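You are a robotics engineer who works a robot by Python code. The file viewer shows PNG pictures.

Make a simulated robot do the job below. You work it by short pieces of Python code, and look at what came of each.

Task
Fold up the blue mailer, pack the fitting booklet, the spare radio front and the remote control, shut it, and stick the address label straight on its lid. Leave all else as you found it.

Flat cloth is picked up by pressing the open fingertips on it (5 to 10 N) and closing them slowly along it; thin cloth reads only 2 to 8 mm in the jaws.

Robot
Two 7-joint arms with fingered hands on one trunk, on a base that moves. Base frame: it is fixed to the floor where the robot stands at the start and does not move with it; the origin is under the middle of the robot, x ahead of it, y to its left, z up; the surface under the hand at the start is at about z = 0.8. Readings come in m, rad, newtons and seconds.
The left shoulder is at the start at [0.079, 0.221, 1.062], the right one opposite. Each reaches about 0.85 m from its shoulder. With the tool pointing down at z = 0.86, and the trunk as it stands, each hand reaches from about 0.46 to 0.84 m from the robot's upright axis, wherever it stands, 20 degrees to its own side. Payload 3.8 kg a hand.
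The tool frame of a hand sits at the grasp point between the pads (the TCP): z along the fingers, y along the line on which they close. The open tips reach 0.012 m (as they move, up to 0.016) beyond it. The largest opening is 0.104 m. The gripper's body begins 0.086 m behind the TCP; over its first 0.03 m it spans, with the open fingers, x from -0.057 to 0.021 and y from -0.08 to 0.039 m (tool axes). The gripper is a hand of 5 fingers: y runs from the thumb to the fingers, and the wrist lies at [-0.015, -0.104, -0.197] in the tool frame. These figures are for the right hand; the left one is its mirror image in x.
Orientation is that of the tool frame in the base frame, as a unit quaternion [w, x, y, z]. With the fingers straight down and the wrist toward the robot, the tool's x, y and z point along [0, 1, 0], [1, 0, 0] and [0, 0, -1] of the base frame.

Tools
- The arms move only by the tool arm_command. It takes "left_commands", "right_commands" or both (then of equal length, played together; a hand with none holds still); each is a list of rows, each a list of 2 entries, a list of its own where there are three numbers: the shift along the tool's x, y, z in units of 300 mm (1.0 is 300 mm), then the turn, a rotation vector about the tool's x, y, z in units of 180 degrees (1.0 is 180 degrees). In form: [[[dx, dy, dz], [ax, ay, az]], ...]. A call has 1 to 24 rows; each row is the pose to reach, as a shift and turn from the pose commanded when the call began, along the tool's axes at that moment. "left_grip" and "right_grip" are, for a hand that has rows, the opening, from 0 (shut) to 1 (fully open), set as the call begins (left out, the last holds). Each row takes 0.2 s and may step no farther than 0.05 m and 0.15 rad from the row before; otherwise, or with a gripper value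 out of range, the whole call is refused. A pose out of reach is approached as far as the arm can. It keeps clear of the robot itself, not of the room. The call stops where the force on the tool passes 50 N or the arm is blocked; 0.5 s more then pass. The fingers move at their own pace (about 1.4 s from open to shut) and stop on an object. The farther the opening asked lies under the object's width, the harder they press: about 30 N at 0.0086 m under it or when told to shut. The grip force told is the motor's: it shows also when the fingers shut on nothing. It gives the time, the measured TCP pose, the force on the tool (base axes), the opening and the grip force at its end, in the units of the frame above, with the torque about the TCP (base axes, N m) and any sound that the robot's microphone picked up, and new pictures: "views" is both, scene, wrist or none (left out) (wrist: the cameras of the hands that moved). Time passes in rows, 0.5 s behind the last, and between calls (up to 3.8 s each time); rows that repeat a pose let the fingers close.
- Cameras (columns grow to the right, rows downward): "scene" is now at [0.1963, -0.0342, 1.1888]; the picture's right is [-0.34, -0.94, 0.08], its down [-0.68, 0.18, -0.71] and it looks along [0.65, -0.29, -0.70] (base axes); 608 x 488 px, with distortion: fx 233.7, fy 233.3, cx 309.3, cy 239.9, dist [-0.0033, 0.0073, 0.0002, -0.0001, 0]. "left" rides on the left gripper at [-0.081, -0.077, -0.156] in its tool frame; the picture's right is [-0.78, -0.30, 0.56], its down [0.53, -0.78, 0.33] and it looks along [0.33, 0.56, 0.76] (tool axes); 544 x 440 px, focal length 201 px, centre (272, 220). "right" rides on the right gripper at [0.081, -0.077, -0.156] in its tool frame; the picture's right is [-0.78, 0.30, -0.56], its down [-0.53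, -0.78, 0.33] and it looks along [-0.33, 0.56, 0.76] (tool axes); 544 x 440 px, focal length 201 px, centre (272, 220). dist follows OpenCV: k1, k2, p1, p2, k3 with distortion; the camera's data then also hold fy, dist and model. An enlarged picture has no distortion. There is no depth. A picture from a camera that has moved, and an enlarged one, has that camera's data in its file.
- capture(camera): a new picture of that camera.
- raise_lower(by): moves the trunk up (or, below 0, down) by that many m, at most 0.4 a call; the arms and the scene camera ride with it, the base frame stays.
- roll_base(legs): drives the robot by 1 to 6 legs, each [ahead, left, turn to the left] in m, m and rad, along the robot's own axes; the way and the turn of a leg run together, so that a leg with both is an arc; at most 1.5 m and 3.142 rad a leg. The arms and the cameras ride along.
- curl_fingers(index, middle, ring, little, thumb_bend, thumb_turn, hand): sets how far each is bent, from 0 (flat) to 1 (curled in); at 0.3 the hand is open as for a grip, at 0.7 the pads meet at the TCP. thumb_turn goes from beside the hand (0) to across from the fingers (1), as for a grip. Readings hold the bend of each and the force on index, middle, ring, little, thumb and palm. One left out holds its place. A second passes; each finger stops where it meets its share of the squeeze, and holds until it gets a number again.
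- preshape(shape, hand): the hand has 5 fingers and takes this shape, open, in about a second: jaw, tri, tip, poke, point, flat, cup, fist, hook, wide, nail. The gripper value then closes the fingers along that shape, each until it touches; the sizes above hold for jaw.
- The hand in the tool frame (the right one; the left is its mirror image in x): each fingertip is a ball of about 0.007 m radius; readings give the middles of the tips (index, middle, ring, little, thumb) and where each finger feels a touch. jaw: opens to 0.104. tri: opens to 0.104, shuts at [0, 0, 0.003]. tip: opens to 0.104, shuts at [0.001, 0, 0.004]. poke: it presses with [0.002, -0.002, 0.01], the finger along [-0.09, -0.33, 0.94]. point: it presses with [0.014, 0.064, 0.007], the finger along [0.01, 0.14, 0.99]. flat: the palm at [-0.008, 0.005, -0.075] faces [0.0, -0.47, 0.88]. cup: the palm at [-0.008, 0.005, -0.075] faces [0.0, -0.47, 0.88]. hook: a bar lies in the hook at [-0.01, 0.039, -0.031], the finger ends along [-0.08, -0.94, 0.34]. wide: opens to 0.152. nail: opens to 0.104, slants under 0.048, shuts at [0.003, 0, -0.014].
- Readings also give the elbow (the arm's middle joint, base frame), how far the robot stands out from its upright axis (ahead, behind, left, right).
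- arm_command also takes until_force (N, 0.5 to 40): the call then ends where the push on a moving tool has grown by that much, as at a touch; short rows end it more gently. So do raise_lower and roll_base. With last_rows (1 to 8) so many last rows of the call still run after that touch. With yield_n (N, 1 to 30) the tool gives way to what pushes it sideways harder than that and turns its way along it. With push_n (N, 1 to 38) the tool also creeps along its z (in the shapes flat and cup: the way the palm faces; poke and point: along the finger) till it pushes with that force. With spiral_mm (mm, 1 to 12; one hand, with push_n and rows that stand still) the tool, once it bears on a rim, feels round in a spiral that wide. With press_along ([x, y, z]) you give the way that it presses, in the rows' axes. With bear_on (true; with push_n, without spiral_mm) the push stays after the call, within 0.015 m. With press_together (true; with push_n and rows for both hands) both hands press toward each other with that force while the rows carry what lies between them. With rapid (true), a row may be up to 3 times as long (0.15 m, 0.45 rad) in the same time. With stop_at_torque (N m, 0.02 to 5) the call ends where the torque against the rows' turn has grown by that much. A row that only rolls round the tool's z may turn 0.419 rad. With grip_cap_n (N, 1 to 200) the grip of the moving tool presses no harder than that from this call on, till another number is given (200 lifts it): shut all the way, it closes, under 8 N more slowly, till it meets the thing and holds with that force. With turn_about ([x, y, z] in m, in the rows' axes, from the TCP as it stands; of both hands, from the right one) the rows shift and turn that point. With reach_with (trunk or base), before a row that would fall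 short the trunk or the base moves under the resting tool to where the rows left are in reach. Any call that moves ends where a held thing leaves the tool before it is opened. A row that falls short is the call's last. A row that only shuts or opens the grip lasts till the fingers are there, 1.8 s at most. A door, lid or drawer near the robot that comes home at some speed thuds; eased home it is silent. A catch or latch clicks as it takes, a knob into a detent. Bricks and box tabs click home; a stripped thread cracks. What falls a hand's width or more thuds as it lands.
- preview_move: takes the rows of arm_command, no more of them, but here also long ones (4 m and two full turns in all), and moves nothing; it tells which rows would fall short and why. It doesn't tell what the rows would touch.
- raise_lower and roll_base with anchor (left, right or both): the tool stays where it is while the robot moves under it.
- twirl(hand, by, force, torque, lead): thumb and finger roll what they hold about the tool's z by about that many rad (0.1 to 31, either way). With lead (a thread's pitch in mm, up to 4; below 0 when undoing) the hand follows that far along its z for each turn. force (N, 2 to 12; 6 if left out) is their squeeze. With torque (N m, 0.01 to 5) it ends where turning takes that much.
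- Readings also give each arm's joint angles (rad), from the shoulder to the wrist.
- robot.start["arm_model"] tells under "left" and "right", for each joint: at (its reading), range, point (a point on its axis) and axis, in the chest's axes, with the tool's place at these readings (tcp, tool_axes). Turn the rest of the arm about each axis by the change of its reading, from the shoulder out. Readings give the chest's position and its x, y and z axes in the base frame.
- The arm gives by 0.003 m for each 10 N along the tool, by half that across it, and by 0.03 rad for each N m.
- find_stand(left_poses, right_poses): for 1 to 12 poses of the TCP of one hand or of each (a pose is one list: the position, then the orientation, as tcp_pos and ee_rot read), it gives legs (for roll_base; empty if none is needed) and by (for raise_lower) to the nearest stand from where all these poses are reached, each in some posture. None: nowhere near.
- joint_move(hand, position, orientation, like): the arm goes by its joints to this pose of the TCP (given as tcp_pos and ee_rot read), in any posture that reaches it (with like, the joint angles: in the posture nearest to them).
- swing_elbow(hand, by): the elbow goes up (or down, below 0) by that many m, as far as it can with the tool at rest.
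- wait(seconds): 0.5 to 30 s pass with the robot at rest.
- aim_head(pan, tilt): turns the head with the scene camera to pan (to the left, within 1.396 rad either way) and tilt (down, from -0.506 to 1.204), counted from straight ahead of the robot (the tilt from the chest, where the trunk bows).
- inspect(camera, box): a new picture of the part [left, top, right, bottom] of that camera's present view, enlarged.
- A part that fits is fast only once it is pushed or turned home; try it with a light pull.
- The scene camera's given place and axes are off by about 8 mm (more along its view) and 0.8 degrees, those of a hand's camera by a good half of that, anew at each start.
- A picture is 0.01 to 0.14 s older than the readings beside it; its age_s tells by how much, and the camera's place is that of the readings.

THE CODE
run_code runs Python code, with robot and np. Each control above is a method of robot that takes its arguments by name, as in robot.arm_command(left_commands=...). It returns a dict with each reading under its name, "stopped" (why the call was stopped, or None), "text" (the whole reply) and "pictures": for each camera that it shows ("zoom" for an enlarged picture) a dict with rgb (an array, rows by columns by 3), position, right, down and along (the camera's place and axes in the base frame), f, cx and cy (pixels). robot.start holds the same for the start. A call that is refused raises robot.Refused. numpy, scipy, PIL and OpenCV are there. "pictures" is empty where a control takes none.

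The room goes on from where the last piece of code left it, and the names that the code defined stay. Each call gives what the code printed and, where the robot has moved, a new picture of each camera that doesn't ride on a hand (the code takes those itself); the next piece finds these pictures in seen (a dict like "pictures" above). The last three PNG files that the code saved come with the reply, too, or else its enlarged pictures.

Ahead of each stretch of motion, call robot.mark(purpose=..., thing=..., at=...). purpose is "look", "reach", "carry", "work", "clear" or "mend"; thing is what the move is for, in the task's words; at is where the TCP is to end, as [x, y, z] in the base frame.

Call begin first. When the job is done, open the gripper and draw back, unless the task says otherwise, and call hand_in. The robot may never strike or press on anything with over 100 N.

Request:
begin()

```text
The code runs in /workdir/runs/start0.
t: 0.0
left_tcp_pos: [0.509, -0.011, 1.0564]
left_ee_rot: [0.0, 0.707, 0.707, 0.0]
left_ft_force: [0.0, 0.2, 0.4]
left_torque: [0.02, -0.01, 0.02]
left_finger_gap: 0.1036
left_gripper_force: 0.0
left_shape: jaw
left_bend: [0.3, 0.3, 0.3, 0.3, 0.3, 0.97]
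left_finger forces: [0.1, 0.0, 0.0, 0.1, 0.0, 0.1]
left_fingertips: [[-0.006, 0.0577, 0.0022], [0.0114, 0.0591, 0.0038], [0.0281, 0.06, 0.0001], [0.0435, 0.0571, -0.019], [-0.0003, -0.0589, 0.0019]]
left_joint angles: [1.791, 0.265, -0.972, 1.782, 0.956, -2.011, 1.175]
left_elbow: [0.3685, 0.2743, 1.0719]
right_tcp_pos: [0.3642, -0.3978, 1.0328]
right_ee_rot: [0.001, 0.707, 0.707, 0.001]
right_ft_force: [-0.6, 0.4, 0.0]
right_torque: [0.02, 0.01, -0.01]
right_finger_gap: 0.1035
right_gripper_force: 0.0
right_shape: jaw
right_bend: [0.3, 0.3, 0.3, 0.3, 0.3, 0.97]
right_finger forces: [0.1, 0.0, 0.1, 0.1, 0.1, 0.1]
right_fingertips: [[0.0058, 0.0579, 0.0028], [-0.0116, 0.0592, 0.0041], [-0.0277, 0.0587, 0.0003], [-0.0433, 0.0568, -0.0183], [-0.0002, -0.0592, 0.0018]]
right_joint angles: [1.222, 2.347, -0.625, 2.29, 2.08, -1.005, 0.192]
right_elbow: [-0.0687, -0.4417, 1.1864]
trunk travel left (down, up): [-0.15, 0.306]
robot x, y, heading: [0.0024, -0.0002, -0.003]
stands out: [0.586, 0.316, 0.342, 0.513]
chest position: [0.0414, 0.0006, 1.0719]
chest axes: [[0.97, 0.0, -0.243], [0.0, 1.0, 0.0001], [0.243, -0.0001, 0.97]]
head pan, tilt: [-0.353, 0.552]
at 0 s; pictures: scene
```

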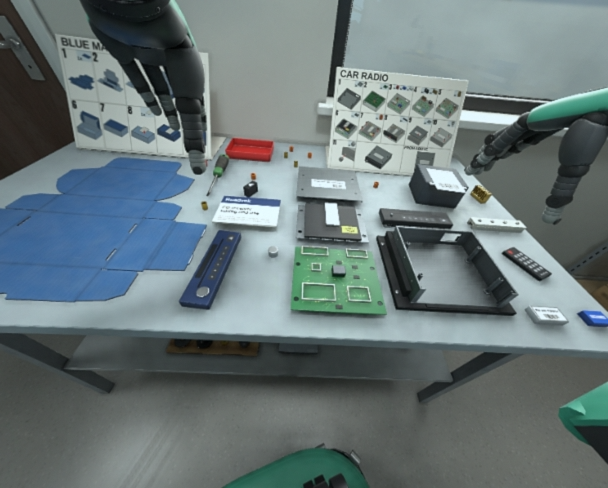

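```python
from PIL import Image
import os
print(robot.start.keys())
print(os.getcwd())
def save(p,name):
    Image.fromarray(p['rgb']).save(name)
r=robot.inspect(camera='scene',box=[40,20,220,170]); save(r['pictures']['zoom'],'a.png')
print(r['text'])
r=robot.inspect(camera='scene',box=[0,140,240,320]); save(r['pictures']['zoom'],'b.png')
r=robot.inspect(camera='scene',box=[170,130,400,320]); save(r['pictures']['zoom'],'c.png')
print({k:v for k,v in r['pictures']['zoom'].items() if k!='rgb'})
print({k:v for k,v in robot.start['pictures']['scene'].items() if k!='rgb'})
print(robot.start['arm_model'])
```

```text
dict_keys(['stopped', 'text', 't', 'left_tcp_pos', 'left_ee_rot', 'left_ft_force', 'left_torque', 'left_finger_gap', 'left_gripper_force', 'left_shape', 'left_bend', 'left_finger forces', 'left_fingertips', 'left_joint angles', 'left_elbow', 'right_tcp_pos', 'right_ee_rot', 'right_ft_force', 'right_torque', 'right_finger_gap', 'right_gripper_force', 'right_shape', 'right_bend', 'right_finger forces', 'right_fingertips', 'right_joint angles', 'right_elbow', 'trunk travel left (down, up)', 'robot x, y, heading', 'stands out', 'chest position', 'chest axes', 'head pan, tilt', 'pictures', 'arm_model'])
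/workdir/runs/start0
3.24 times; it has an f, cx and cy of its own
{'position': array([ 0.1963, -0.0342,  1.1888]), 'right': array([-0.3354, -0.9383,  0.0839]), 'down': array([-0.6844,  0.1815, -0.7062]), 'along': array([ 0.6474, -0.2943, -0.703 ]), 'f': 596.9, 'cx': 365.9, 'cy': 281.3, 'age_s': 0.023}
{'position': array([ 0.1963, -0.0342,  1.1888]), 'right': array([-0.3354, -0.9383,  0.0839]), 'down': array([-0.6844,  0.1815, -0.7062]), 'along': array([ 0.6474, -0.2943, -0.703 ]), 'f': 233.7, 'cx': 309.3, 'cy': 239.9, 'fy': 233.3, 'dist': array([-0.0033,  0.0073,  0.0002, -0.0001,  0.    ]), 'model': 'radial', 'age_s': 0.023}
{'left': {'at': [1.79088, 0.26546, -0.97285, 1.78216, 0.95557, -2.0101, 1.17408], 'range': [[-1.15192, 2.96706], [-0.40143, 2.56563], [-2.56563, 2.56563], [0.03491, 2.51327], [-2.86234, 2.86234], [-2.00713, 2.00713], [-3.00197, 3.00197]], 'point': [[0.0397, 0.1522, 0.0002], [0.0397, 0.2212, 0.0002], [0.1222, 0.2442, 0.0187], [0.3173, 0.2742, 0.0794], [0.3334, 0.1892, 0.1458], [0.3087, 0.0031, 0.2661], [0.3515, 0.0031, 0.2316]], 'axis': [[0.0, -1.0, 0.0001], [-0.2186, 0.0001, 0.9758], [-0.9417, -0.2623, -0.2109], [0.3247, -0.5434, -0.7741], [0.111, 0.8347, -0.5393], [-0.5797, -0.3865, -0.7174], [-0.7778, 0.0, 0.6285]], 'slides': [False, False, False, False, False, False, False], 'tcp': [0.4579, -0.0119, 0.1002], 'tool_axes': [[-0.0001, 1.0, -0.0001], [0.97, 0.0001, 0.2429], [0.2429, -0.0001, -0.97]]}, 'right': {'at': [1.22156, 2.34782, -0.625, 2.29022, 2.08096, -1.00548, 0.19234], 'range': [[-1.15192, 2.96706], [-0.40143, 2.56563], [-2.56563, 2.56563], [0.03491, 2.51327], [-2.86234, 2.86234], [-2.00713, 2.00713], [-3.00197, 3.00197]], 'point': [[0.0397, -0.152, 0.0002], [0.0397, -0.221, 0.0002], [-0.018, -0.2835, 0.0212], [-0.1329, -0.4413, 0.0886],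 [-0.0361, -0.4483, 0.1383], [0.173, -0.4123, 0.207], [0.2158, -0.4123, 0.1724]], 'axis': [[0.0, -1.0, 0.0001], [-0.3419, -0.0001, -0.9397], [-0.6589, -0.713, 0.2398], [-0.3433, 0.5687, 0.7475], [0.9376, 0.1613, 0.308], [0.12, -0.9816, 0.1486], [0.7778, 0.0, -0.6285]], 'slides': [False, False, False, False, False, False, False], 'tcp': [0.3222, -0.3973, 0.041], 'tool_axes': [[0.0001, 1.0, 0.0], [0.97, -0.0001, 0.2429], [0.2429, 0.0, -0.97]]}}
at 0 s; pictures: a.png, b.png, c.png
```

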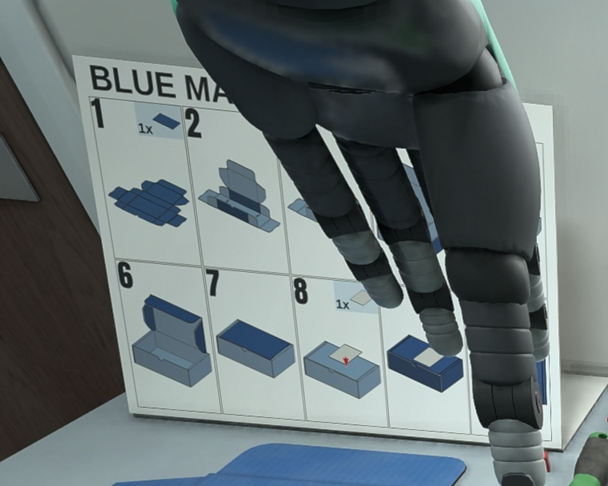

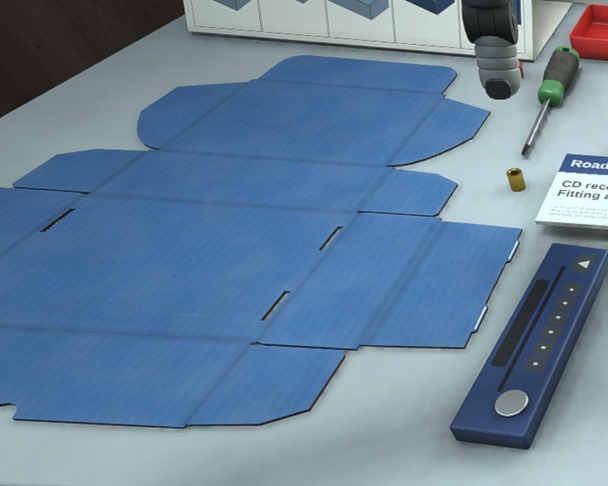

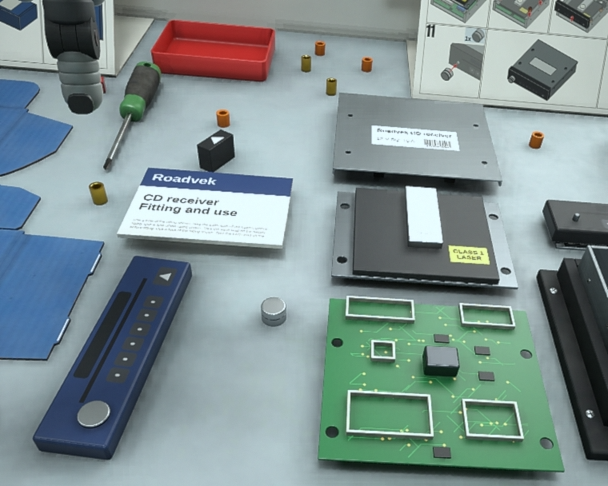

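```python
r=robot.inspect(camera='scene',box=[320,55,480,185]); save(r['pictures']['zoom'],'a.png')
r=robot.inspect(camera='scene',box=[370,150,540,290]); save(r['pictures']['zoom'],'b.png')
r=robot.inspect(camera='scene',box=[458,210,608,340]); save(r['pictures']['zoom'],'c.png')
```

```text
at 0 s; pictures: a.png, b.png, c.png
```

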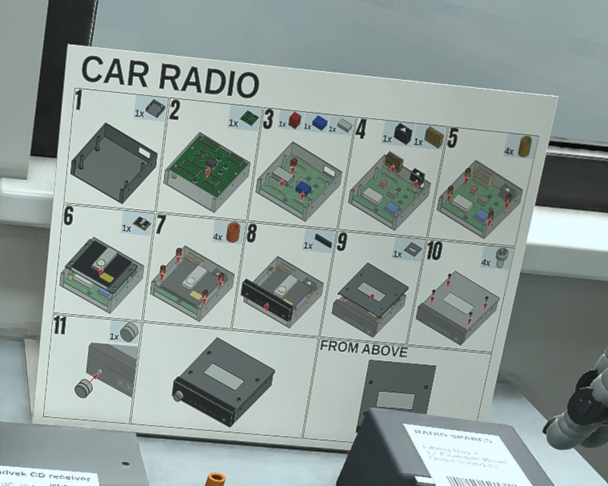

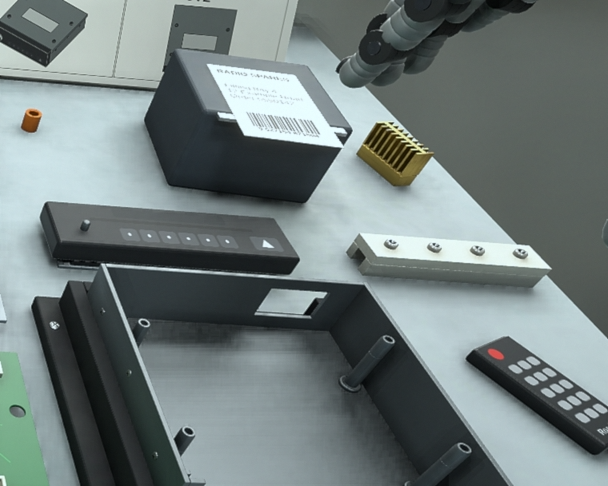

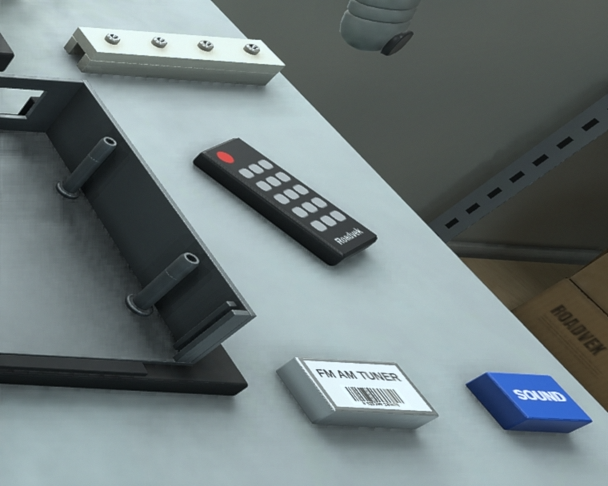

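```python
import cv2
from scipy.spatial.transform import Rotation as Rot
np.set_printoptions(precision=4,suppress=True,linewidth=150)
def ray(p,u,v):
    if 'dist' in p and p['dist'] is not None:
        K=np.array([[p['f'],0,p['cx']],[0,p.get('fy',p['f']),p['cy']],[0,0,1.]])
        x,y=cv2.undistortPoints(np.array([[[u,v]]],float),K,np.array(p['dist'],float))[0,0]
    else:
        x=(u-p['cx'])/p['f'];y=(v-p['cy'])/p.get('fy',p['f'])
    d=np.array(p['along'])+x*np.array(p['right'])+y*np.array(p['down'])
    return d/np.linalg.norm(d)
def onz(p,u,v,z=0.8):
    d=ray(p,u,v);o=np.array(p['position'])
    return o+d*(z-o[2])/d[2]
def proj(p,X):
    X=np.atleast_2d(np.array(X,float))-np.array(p['position'])
    c=np.stack([X@np.array(p['right']),X@np.array(p['down']),X@np.array(p['along'])],1)
    x=c[:,0]/c[:,2];y=c[:,1]/c[:,2]
    if 'dist' in p and p['dist'] is not None:
        k1,k2,p1,p2,k3=p['dist'];r2=x*x+y*y;s=1+k1*r2+k2*r2**2+k3*r2**3
        x,y=x*s+2*p1*x*y+p2*(r2+2*x*x),y*s+p1*(r2+2*y*y)+2*p2*x*y
    return np.stack([p['f']*x+p['cx'],p.get('fy',p['f'])*y+p['cy']],1)
S0=robot.start['pictures']['scene']
for n,(u,v) in dict(front=(211,268),book=(247,212),remote=(526,263),disp=(437,195),tedge1=(0,332),tedge2=(600,352),slot1=(131,233),slot2=(108,259),fl=(130,290),lid=(140,160)).items():
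    print(n,onz(S0,u,v))
robot.mark(purpose='look',thing='blue mailer and its instruction board',at=[0.509,-0.011,1.056])
r=robot.aim_head(pan=0.35,tilt=0.55); S1=r['pictures']['scene']
print(r['text'])
```

```text
front [0.5297 0.0236 0.8   ]
book [ 0.693  -0.0741  0.8   ]
remote [ 0.3471 -0.6744  0.8   ]
disp [ 0.6409 -0.6626  0.8   ]
tedge1 [0.4894 0.3221 0.8   ]
tedge2 [ 0.1602 -0.5993  0.8   ]
slot1 [0.6776 0.1824 0.8   ]
slot2 [0.6071 0.2119 0.8   ]
fl [0.517 0.162 0.8  ]
lid [1.0338 0.2061 0.8   ]
t: 1.5
left_tcp_pos: [0.509, -0.0111, 1.0564]
left_ee_rot: [0.0, 0.707, 0.707, 0.0]
left_ft_force: [-0.2, -0.6, 0.5]
left_torque: [0.01, -0.02, 0.0]
left_finger_gap: 0.1036
left_gripper_force: 0.0
left_shape: jaw
left_bend: [0.3, 0.3, 0.3, 0.3, 0.3, 0.97]
left_finger forces: [0.0, 0.0, 0.0, 0.0, 0.0, 0.0]
left_fingertips: [[-0.006, 0.0577, 0.0022], [0.0114, 0.0591, 0.0038], [0.0281, 0.06, 0.0001], [0.0435, 0.0571, -0.019], [-0.0003, -0.0589, 0.0019]]
left_joint angles: [1.791, 0.265, -0.972, 1.782, 0.956, -2.011, 1.175]
left_elbow: [0.3685, 0.2743, 1.0719]
right_tcp_pos: [0.3642, -0.3978, 1.0328]
right_ee_rot: [0.001, 0.707, 0.707, 0.001]
right_ft_force: [0.5, 0.1, 0.1]
right_torque: [0.0, 0.0, 0.01]
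right_finger_gap: 0.1035
right_gripper_force: 0.0
right_shape: jaw
right_bend: [0.3, 0.3, 0.3, 0.3, 0.3, 0.97]
right_finger forces: [0.1, 0.0, 0.0, 0.0, 0.0, 0.0]
right_fingertips: [[0.0058, 0.0579, 0.0028], [-0.0116, 0.0592, 0.0041], [-0.0277, 0.0587, 0.0003], [-0.0433, 0.0568, -0.0183], [-0.0002, -0.0592, 0.0018]]
right_joint angles: [1.222, 2.347, -0.625, 2.29, 2.08, -1.005, 0.192]
right_elbow: [-0.0687, -0.4417, 1.1864]
trunk travel left (down, up): [-0.15, 0.306]
robot x, y, heading: [0.0024, -0.0002, -0.003]
stands out: [0.585, 0.316, 0.342, 0.513]
chest position: [0.0414, 0.0006, 1.072]
chest axes: [[0.97, 0.0, -0.2429], [0.0, 1.0, 0.0001], [0.2429, -0.0001, 0.97]]
head pan, tilt: [0.351, 0.55]
at 1 s; pictures: scene
```

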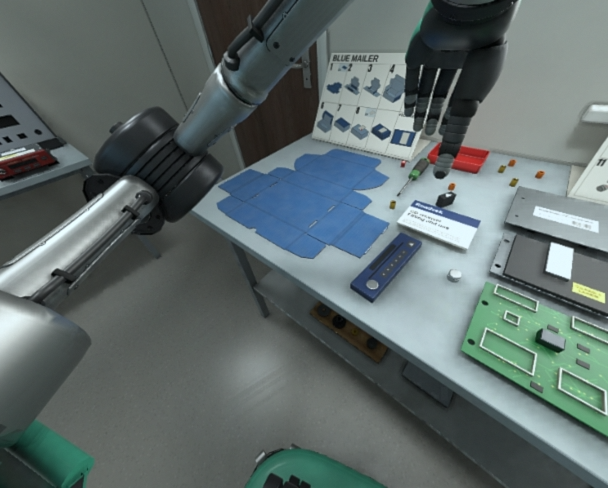

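```python
r=robot.inspect(camera='scene',box=[310,45,430,165]); save(r['pictures']['zoom'],'a.png')
r=robot.inspect(camera='scene',box=[210,130,400,275]); Z1=r['pictures']['zoom'];save(Z1,'b.png')
r=robot.inspect(camera='scene',box=[315,55,400,125]); save(r['pictures']['zoom'],'c.png')
```

```text
at 1 s; pictures: a.png, b.png, c.png
```

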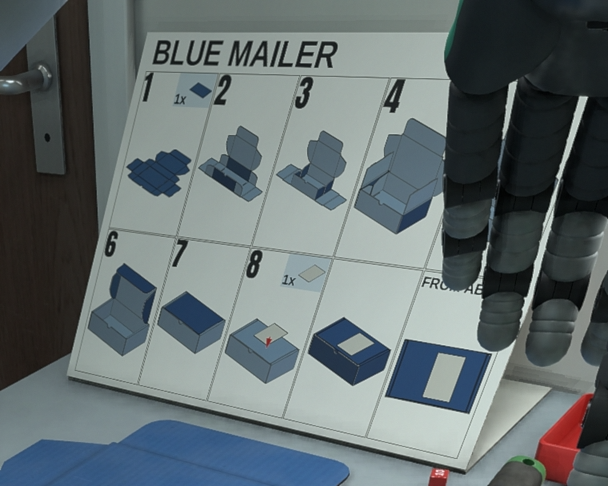

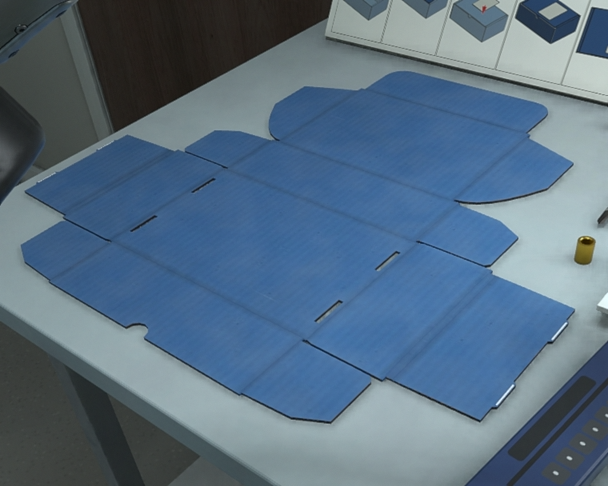

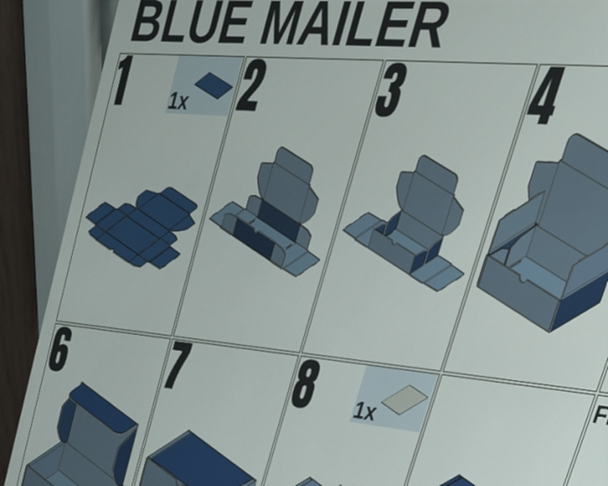

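```python
def ortho(p,c,ang,w,h,res=0.001,z=0.8):
    # c centre (x,y); image up = direction ang; right = ang-90deg
    up=np.array([np.cos(ang),np.sin(ang),0]);rt=np.array([np.sin(ang),-np.cos(ang),0])
    nw,nh=int(w/res),int(h/res)
    uu,vv=np.meshgrid((np.arange(nw)-nw/2)*res,(nh/2-np.arange(nh))*res)
    X=np.array([c[0],c[1],z])+uu[...,None]*rt+vv[...,None]*up
    px=proj(p,X.reshape(-1,3)).reshape(nh,nw,2).astype(np.float32)
    return cv2.remap(p['rgb'],px[...,0],px[...,1],cv2.INTER_CUBIC)
Image.fromarray(ortho(Z1,(0.76,0.29),-0.35,0.7,0.7,0.0007)).save('a.png')
Image.fromarray(ortho(S0,(0.62,-0.15),-0.35,1.6,0.9,0.0012)).save('b.png')
r=robot.inspect(camera='scene',box=[370,110,430,160]); save(r['pictures']['zoom'],'c.png')
```

```text
at 1 s; pictures: a.png, b.png, c.png
```

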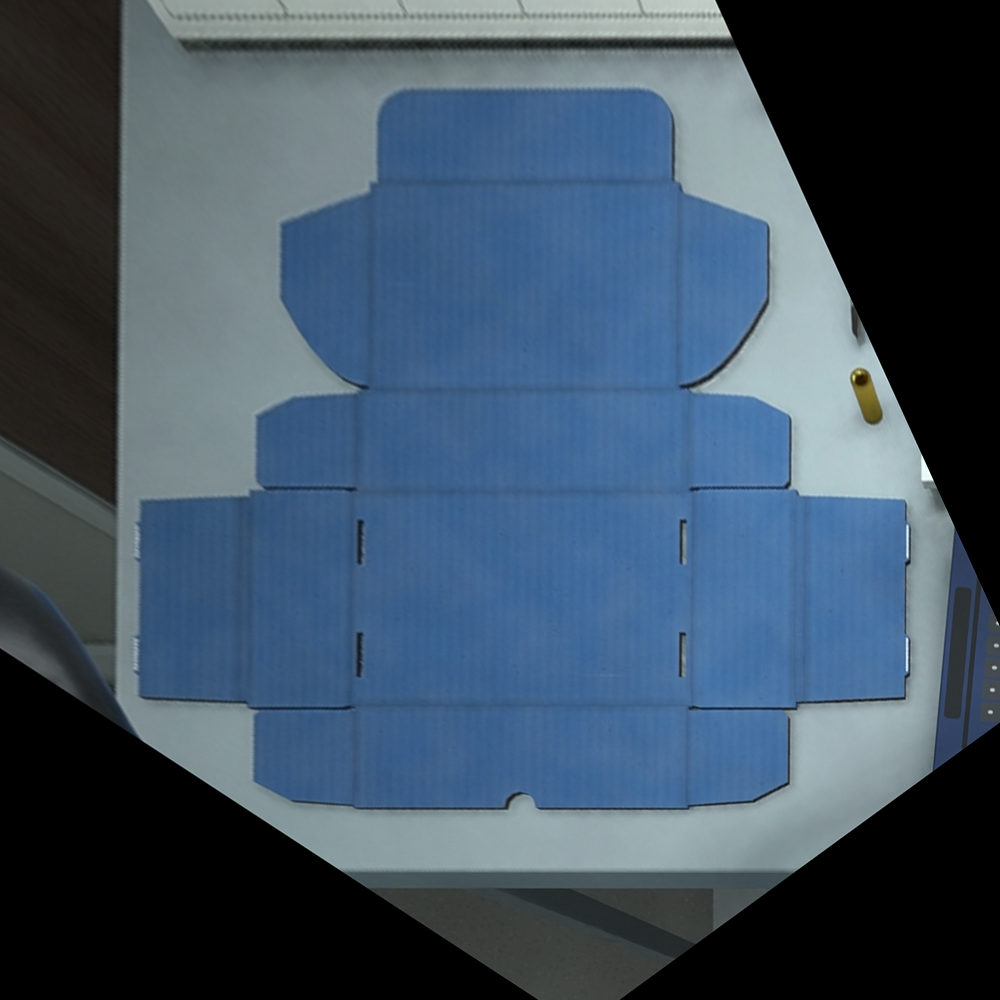

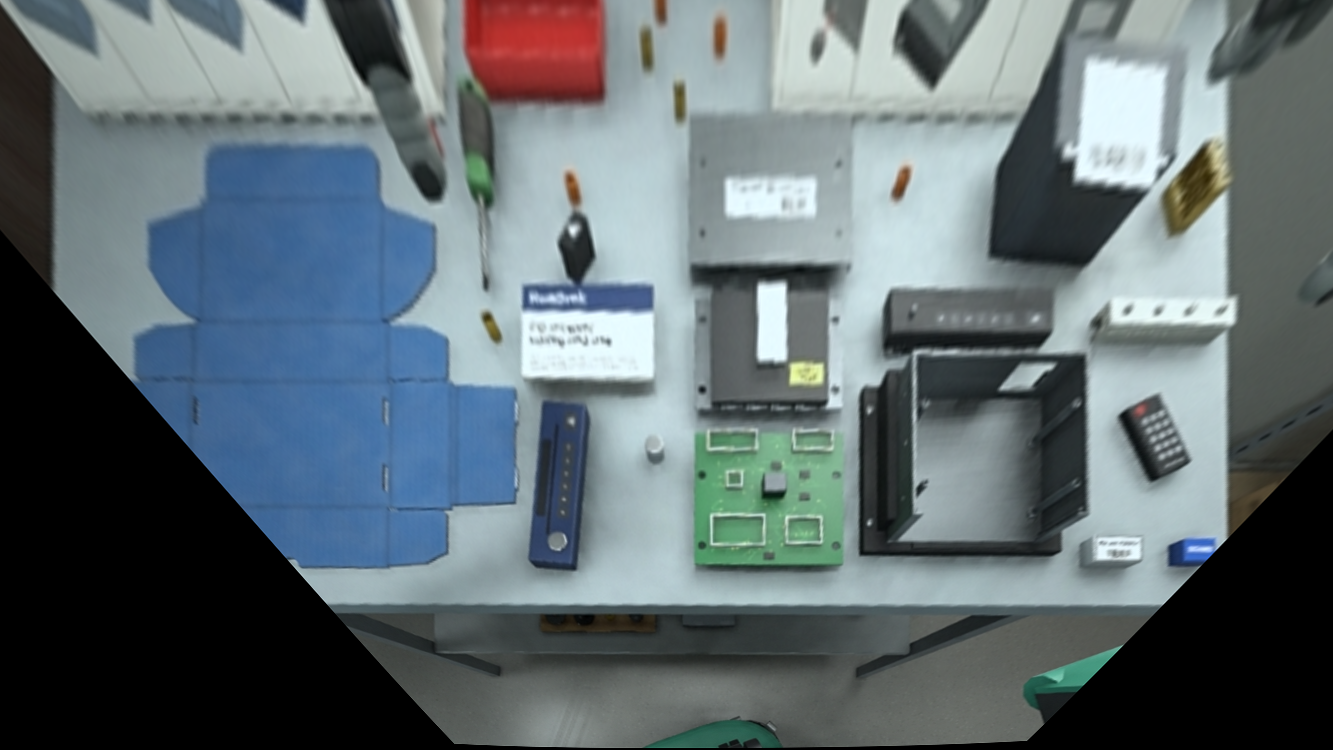

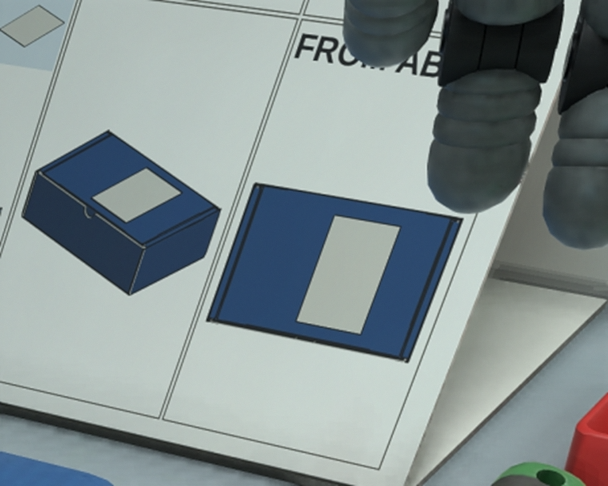

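```python
from scipy.optimize import least_squares
AM=robot.start['arm_model']
def rv(v): return Rot.from_rotvec(v).as_matrix()
def q2R(q): return Rot.from_quat([q[1],q[2],q[3],q[0]]).as_matrix()
def R2q(R):
    q=Rot.from_matrix(R).as_quat(); return [float(q[3]),float(q[0]),float(q[1]),float(q[2])]
def fk_chest(h,q,pts=False):
    m=AM[h];R=np.eye(3);t=np.zeros(3);P=[]
    for i in range(7):
        a=np.array(m['axis'][i]);a=a/np.linalg.norm(a);p=np.array(m['point'][i])
        P.append(R@p+t)
        Ri=rv(a*(q[i]-m['at'][i]))
        t=R@(p-Ri@p)+t;R=R@Ri
    T=np.array(m['tool_axes']).T
    u,_,vt=np.linalg.svd(T);T=u@vt
    if pts: return R@np.array(m['tcp'])+t,R@T,np.array(P)
    return R@np.array(m['tcp'])+t,R@T
st=r if 'chest axes' in r else robot.start
st=robot.start
Cp=np.array(st['chest position']);CR=np.array(st['chest axes']).T
for h in ('left','right'):
    p,R=fk_chest(h,st[h+'_joint angles']);print(CR@p+Cp,st[h+'_tcp_pos']);print(CR@R)
print(onz(S1,85,160),onz(S1,60,175),onz(S1,150,255,0), onz(S1,265,315,0))
print('base front',onz(S0,320,447,0.3),onz(S0,320,447,0.45))
ANG=-0.35
def mkframe(o,a):
    return np.array([o[0],o[1],0.]),np.array([[np.sin(a),np.cos(a),0],[-np.cos(a),np.sin(a),0],[0,0,1.]])
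BO,BR=mkframe((0.6898,0.2989),ANG)
def W(u,v=None,z=None):
    p=np.array(u if v is None else [u,v,z],float); return BO+BR@p
def B(X): return BR.T@(np.array(X)-BO)
for n,(u,v) in dict(front=(211,268),book=(247,212),remote=(526,263),disp=(437,195),tedge1=(0,332),tedge2=(600,352)).items():
    print(n,B(onz(S0,u,v)))
print('robot',B([0,0,0]))
r=robot.inspect(camera='scene',box=[395,60,495,180]); save(r['pictures']['zoom'],'a.png')
r=robot.inspect(camera='scene',box=[335,205,400,262]); save(r['pictures']['zoom'],'b.png')
r=robot.capture(camera='left'); save(r['pictures']['left'],'c.png')
```

```text
[ 0.5097 -0.0114  1.0581] [0.509, -0.011, 1.0564]
[[-0.0008  1.     -0.0005]
 [ 1.      0.0008 -0.0007]
 [-0.0007 -0.0005 -1.    ]]
[ 0.3642 -0.3968  1.0335] [0.3642, -0.3978, 1.0328]
[[-0.0007  1.      0.0011]
 [ 1.      0.0006 -0.0005]
 [-0.0005  0.0011 -1.    ]]
[0.775  1.3141 0.8   ] [0.6501 1.2808 0.8   ] [0.8496 1.6203 0.    ] [0.6742 0.5712 0.    ]
base front [ 0.2137 -0.1526  0.3   ] [ 0.2108 -0.1327  0.45  ]
front [ 0.3135 -0.056   0.8   ]
book [0.3493 0.1309 0.8   ]
remote [1.0318 0.0119 0.8   ]
disp [0.92   0.2837 0.8   ]
tedge1 [ 0.047  -0.1962  0.8   ]
tedge2 [ 1.0253 -0.1895  0.8   ]
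robot [ 0.5173 -0.5455  0.    ]
at 1 s; pictures: a.png, b.png, c.png
```

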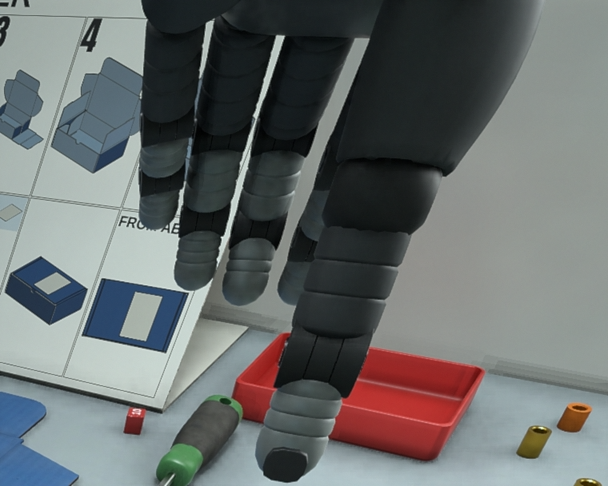

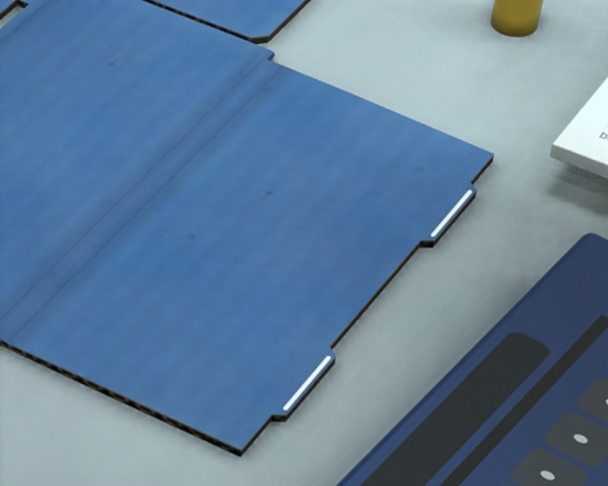

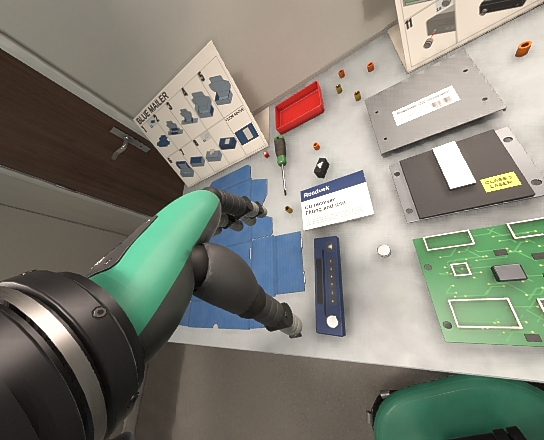

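```python
L0=r['pictures']['left']
r=robot.inspect(camera='left',box=[130,40,275,185]); Image.fromarray(r['pictures']['zoom']['rgb']).rotate(-40,expand=True,resample=Image.BICUBIC).resize((1000,1000)).save('a.png')
r=robot.inspect(camera='scene',box=[390,185,490,260]); save(r['pictures']['zoom'],'b.png')
r=robot.inspect(camera='left',box=[200,170,340,350]); save(r['pictures']['zoom'],'c.png')
```

```text
at 1 s; pictures: a.png, b.png, c.png
```

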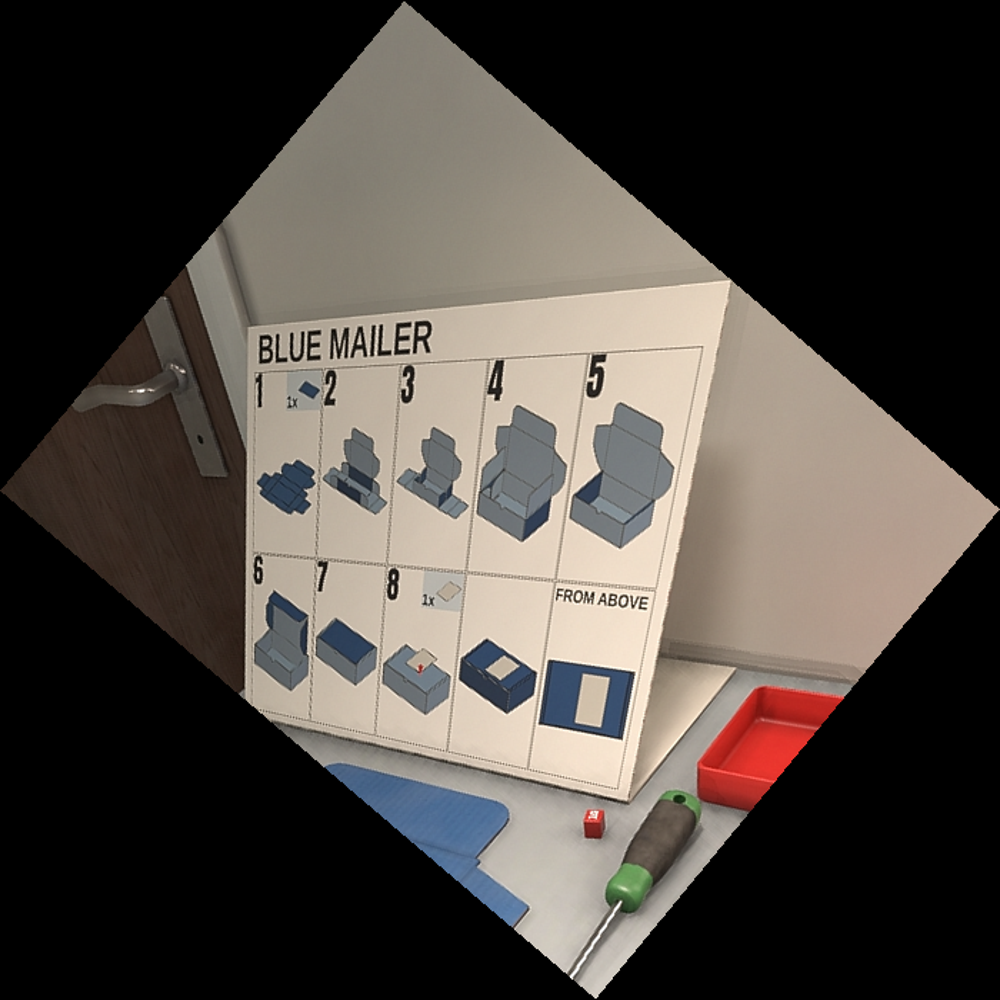

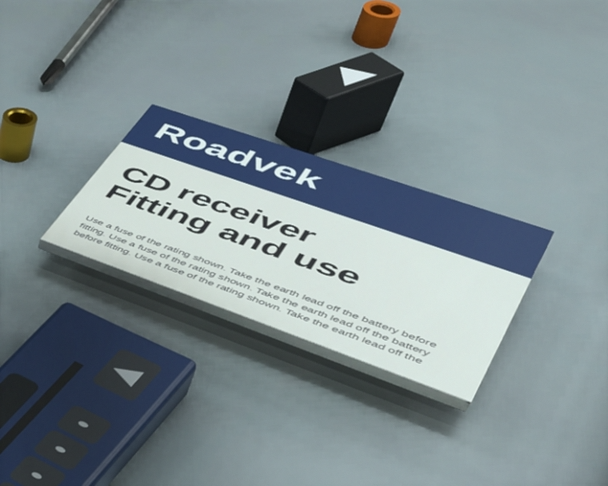

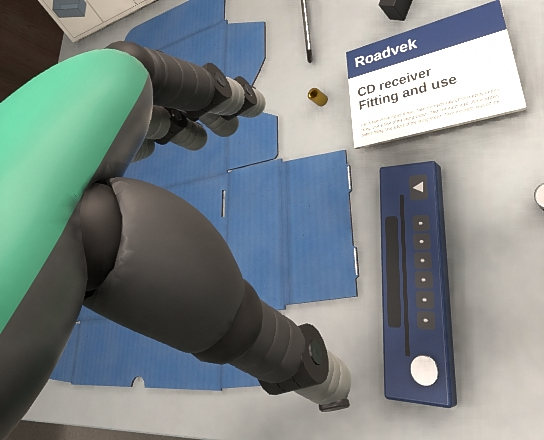

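```python
def ik(h,p,R,Cp,CR,q0=None,tries=6,margin=0.05,seed=0):
    rg=np.array(AM[h]['range']);lo=rg[:,0]+margin;hi=rg[:,1]-margin
    pc=CR.T@(p-Cp);Rc=CR.T@R
    rng=np.random.default_rng(seed);best=None
    if q0 is None:q0=np.array(AM[h]['at'])
    q0=np.clip(q0,lo+1e-3,hi-1e-3)
    def f(q):
        a,b=fk_chest(h,q)
        return np.r_[(a-pc)*10,Rot.from_matrix(b@Rc.T).as_rotvec(),(q-q0)*0.002]
    for k in range(tries):
        x0=q0 if k==0 else lo+(hi-lo)*rng.random(7)
        s=least_squares(f,x0,bounds=(lo,hi),max_nfev=60)
        e=np.linalg.norm(s.fun[:6])
        if best is None or e<best[0]:best=(e,s.x)
        if e<0.005:break
    return best
# tool orientation in box frame: yaw (deg, ccw from above), pitch (deg, fingers swing forward), roll (deg, fingers swing to tool's left)
RD=np.array([[-1,0,0],[0,1,0],[0,0,-1.]])
def Rx(a): return rv(np.radians(a)*np.array([1.,0,0]))
def Ry(a): return rv(np.radians(a)*np.array([0,1.,0]))
def Rz(a): return rv(np.radians(a)*np.array([0,0,1.]))
def ori(yaw=0,pitch=0,roll=0): return Rz(yaw)@Rx(pitch)@Ry(roll)@RD
print(BR@ori(), ori(0,30,0)[:,2], ori(0,0,30)[:,2])
for h in ('left','right'):
    a,b,P=fk_chest(h,AM[h]['at'],True);print(np.linalg.norm(np.diff(P,axis=0),axis=1))
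def chestB(u,v,z,pitch):
    # chest in box frame
    c,s=np.cos(np.radians(pitch)),np.sin(np.radians(pitch))
    return np.array([u,v+0.04,z]),np.array([[0,c,-s],[-1,0,0],[0,s,c]]).T
import time
t0=time.time()
for sv in (-0.55,-0.62):
  for cz in (1.07,1.2,1.3):
    cp,cr=chestB(0,sv,cz,14)
    out=[]
    for (p,R) in [((0.03,-0.12,0.81),ori(0,15)),((0.03,-0.12,0.81),ori(0,0)),((0.03,0,0.81),ori(45,0)),((0.03,0,0.81),ori(90,0)),((0.2,-0.05,0.81),ori(0,15)),((0.2,0.12,0.81),ori(90,15)),((0.2,0.25,0.81),ori(90,15)),((0.0,0.3,0.81),ori(0,0)),((0.1,0.0,0.95),ori(0,0)),((0.1,0.0,0.95),ori(90,0))]:
        e,q=ik('right',np.array(p),R,cp,cr,tries=3);out.append(round(e,3))
    print(sv,cz,out,time.time()-t0)
```

```text
[[ 0.3429  0.9394  0.    ]
 [ 0.9394 -0.3429  0.    ]
 [ 0.      0.     -1.    ]] [ 0.     0.5   -0.866] [-0.5    0.    -0.866]
[0.069  0.0876 0.2065 0.1091 0.223  0.055 ]
[0.069  0.0876 0.2065 0.109  0.223  0.055 ]
-0.55 1.07 [np.float64(0.0), np.float64(0.0), np.float64(0.0), np.float64(0.0), np.float64(0.0), np.float64(0.015), np.float64(0.542), np.float64(0.409), np.float64(0.0), np.float64(0.0)] 2.7738687992095947
-0.55 1.2 [np.float64(0.0), np.float64(0.0), np.float64(0.0), np.float64(0.0), np.float64(0.0), np.float64(0.142), np.float64(0.681), np.float64(0.643), np.float64(0.0), np.float64(0.0)] 4.884996652603149
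-0.55 1.3 [np.float64(0.0), np.float64(0.0), np.float64(0.0), np.float64(0.0), np.float64(0.0), np.float64(0.314), np.float64(0.896), np.float64(1.004), np.float64(0.0), np.float64(0.0)] 7.317739009857178
-0.62 1.07 [np.float64(0.0), np.float64(0.0), np.float64(0.0), np.float64(0.0), np.float64(0.0), np.float64(0.293), np.float64(0.863), np.float64(0.876), np.float64(0.0), np.float64(0.0)] 9.693642377853394
-0.62 1.2 [np.float64(0.0), np.float64(0.0), np.float64(0.0), np.float64(0.0), np.float64(0.0), np.float64(0.418), np.float64(1.042), np.float64(1.184), np.float64(0.0), np.float64(0.0)] 12.079032182693481
-0.62 1.3 [np.float64(0.0), np.float64(0.0), np.float64(0.0), np.float64(0.034), np.float64(0.0), np.float64(0.604), np.float64(1.309), np.float64(1.564), np.float64(0.0), np.float64(0.0)] 14.799718618392944
at 1 s; pictures: none, as the robot has not moved
```

```python
ST={}
def upd(r):
    global ST
    if 'left_tcp_pos' in r: ST=r
    return r
def leg_to(uv,head,cur):
    x,y,h=cur; tgt=W(uv[0],uv[1],0)[:2]; d=tgt-np.array([x,y])
    d=np.array([[np.cos(h),np.sin(h)],[-np.sin(h),np.cos(h)]])@d; th=head-h
    if abs(th)>1e-4:
        V=np.array([[np.sin(th),-(1-np.cos(th))],[1-np.cos(th),np.sin(th)]])/th; d=np.linalg.solve(V,d)
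    return [float(d[0]),float(d[1]),float(th)]
leg=leg_to((0.0,-0.555),ANG,(0.0024,-0.0002,-0.003));print(leg)
robot.mark(purpose='reach',thing='blue mailer',at=[float(x) for x in W(0.01,-0.045,1.056)])
r=upd(robot.roll_base(legs=[leg]));print(r['stopped'],r['robot x, y, heading'])
r=upd(robot.aim_head(pan=0.0,tilt=0.65));print(r['text']);S2=r['pictures']['scene']
print(B([*r['robot x, y, heading'][:2],0]))
```

```text
[0.07792606681687646, 0.5135330780953358, -0.347]
None [0.165, 0.4802, -0.358]
t: 5.8
left_tcp_pos: [0.6391, 0.2936, 1.0573]
left_ee_rot: [0.0, 0.822, 0.57, 0.001]
left_ft_force: [-0.3, 0.2, 0.0]
left_torque: [-0.01, 0.02, -0.01]
left_finger_gap: 0.1036
left_gripper_force: 0.0
left_shape: jaw
left_bend: [0.3, 0.3, 0.3, 0.3, 0.3, 0.97]
left_finger forces: [0.0, 0.0, 0.0, 0.0, 0.0, 0.0]
left_fingertips: [[-0.006, 0.0577, 0.0022], [0.0114, 0.0591, 0.0038], [0.0281, 0.06, 0.0001], [0.0435, 0.0571, -0.019], [-0.0003, -0.0589, 0.0019]]
left_joint angles: [1.791, 0.265, -0.972, 1.782, 0.956, -2.011, 1.175]
left_elbow: [0.6055, 0.6139, 1.0722]
right_tcp_pos: [0.367, -0.0161, 1.0329]
right_ee_rot: [-0.001, 0.821, 0.571, 0.0]
right_ft_force: [0.6, -0.8, 0.1]
right_torque: [0.03, -0.02, 0.03]
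right_finger_gap: 0.1035
right_gripper_force: 0.1
right_shape: jaw
right_bend: [0.3, 0.3, 0.3, 0.3, 0.3, 0.97]
right_finger forces: [0.0, 0.1, 0.1, 0.0, 0.0, 0.0]
right_fingertips: [[0.0058, 0.0579, 0.0028], [-0.0116, 0.0592, 0.0041], [-0.0277, 0.0587, 0.0003], [-0.0433, 0.0568, -0.0183], [-0.0002, -0.0592, 0.0018]]
right_joint angles: [1.222, 2.347, -0.625, 2.29, 2.08, -1.005, 0.194]
right_elbow: [-0.0477, 0.0948, 1.1905]
trunk travel left (down, up): [-0.15, 0.306]
robot x, y, heading: [0.1649, 0.4801, -0.358]
stands out: [0.586, 0.327, 0.342, 0.513]
chest position: [0.2034, 0.4695, 1.0721]
chest axes: [[0.9085, -0.34, -0.243], [0.3505, 0.9365, 0.0001], [0.2275, -0.0852, 0.97]]
head pan, tilt: [-0.002, 0.648]
[ 0.0098 -0.5552  0.    ]
at 6 s; pictures: scene
```

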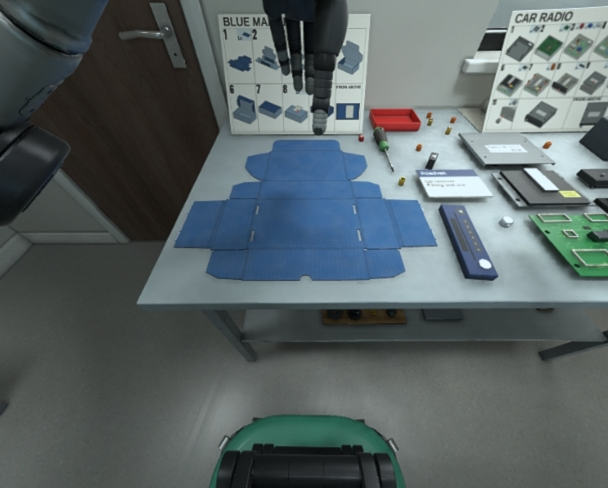

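```python
from PIL import ImageDraw
def orthoB(p,u0,u1,v0,v1,res=0.0007,z=0.803,grid=0.05):
    nw,nh=int((u1-u0)/res),int((v1-v0)/res)
    uu,vv=np.meshgrid(u0+np.arange(nw)*res,v1-np.arange(nh)*res)
    X=BO+np.stack([uu,vv,np.full_like(uu,z)],-1)@BR.T
    px=proj(p,X.reshape(-1,3)).reshape(nh,nw,2).astype(np.float32)
    im=Image.fromarray(cv2.remap(p['rgb'],px[...,0],px[...,1],cv2.INTER_CUBIC))
    d=ImageDraw.Draw(im)
    if grid:
        for u in np.arange(np.ceil(u0/grid)*grid,u1,grid):
            d.text(((u-u0)/res+2,2),'%.0f'%(u*1000),fill=(255,255,0))
            for v in np.arange(np.ceil(v0/grid)*grid,v1,grid):
                x,y=(u-u0)/res,(v1-v)/res
                d.line([x-4,y,x+4,y],fill=(255,255,0));d.line([x,y-4,x,y+4],fill=(255,255,0))
        for v in np.arange(np.ceil(v0/grid)*grid,v1,grid): d.text((2,(v1-v)/res+2),'%.0f'%(v*1000),fill=(255,255,0))
    return im
def zoom(cam,box):
    return robot.inspect(camera=cam,box=[int(b) for b in box])['pictures']['zoom']
def cap(cam): return robot.capture(camera=cam)['pictures'][cam]
Z2=zoom('scene',[165,125,450,300]);save(Z2,'a.png')
orthoB(Z2,-0.32,0.38,-0.22,0.42).save('b.png')
L1=cap('left');R1=cap('right')
Image.fromarray(np.hstack([L1['rgb'],R1['rgb']])).save('c.png')
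print(S2['position'],B(S2['position']))
```

```text
[0.3501 0.4147 1.1791] [ 0.0077 -0.3588  1.1791]
at 6 s; pictures: a.png, b.png, c.png
```

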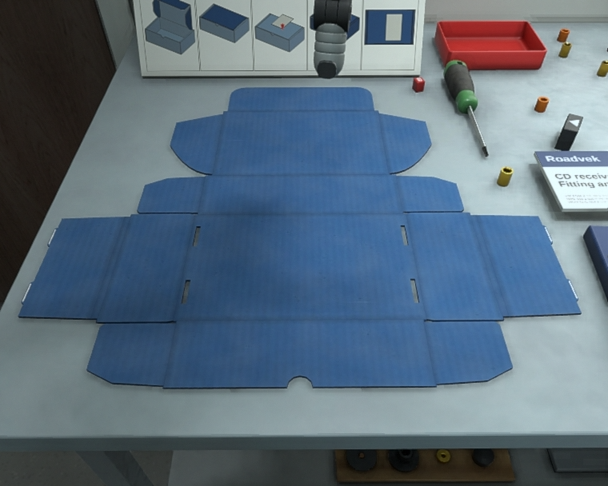

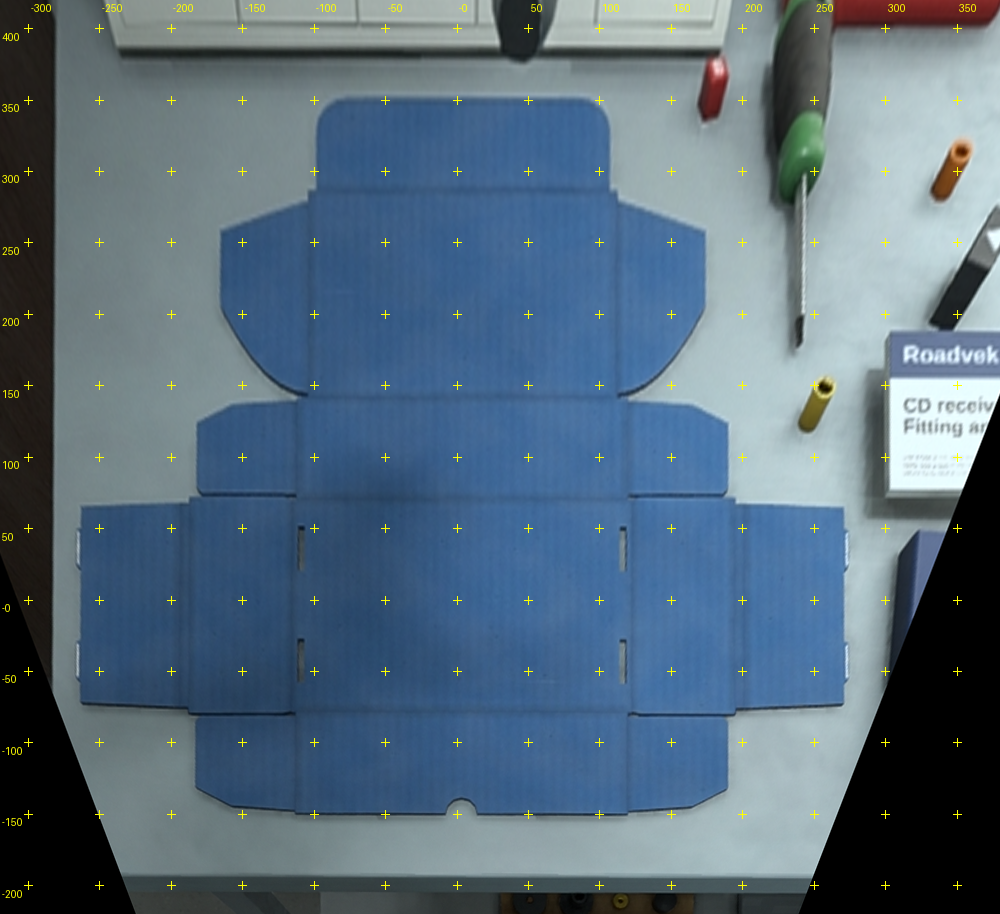

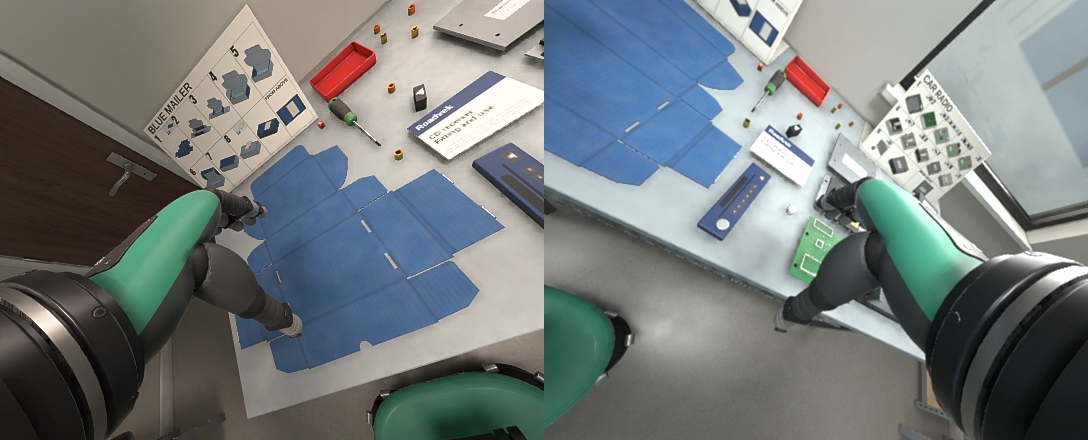

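```python
ZL=zoom('left',[230,130,520,390]);ZR=zoom('right',[0,0,230,200])
orthoB(ZL,-0.32,0.38,-0.22,0.42).save('a.png')
orthoB(ZR,-0.32,0.38,-0.22,0.42).save('b.png')
save(zoom('scene',[300,90,345,140]),'c.png')
```

```text
at 6 s; pictures: a.png, b.png, c.png
```

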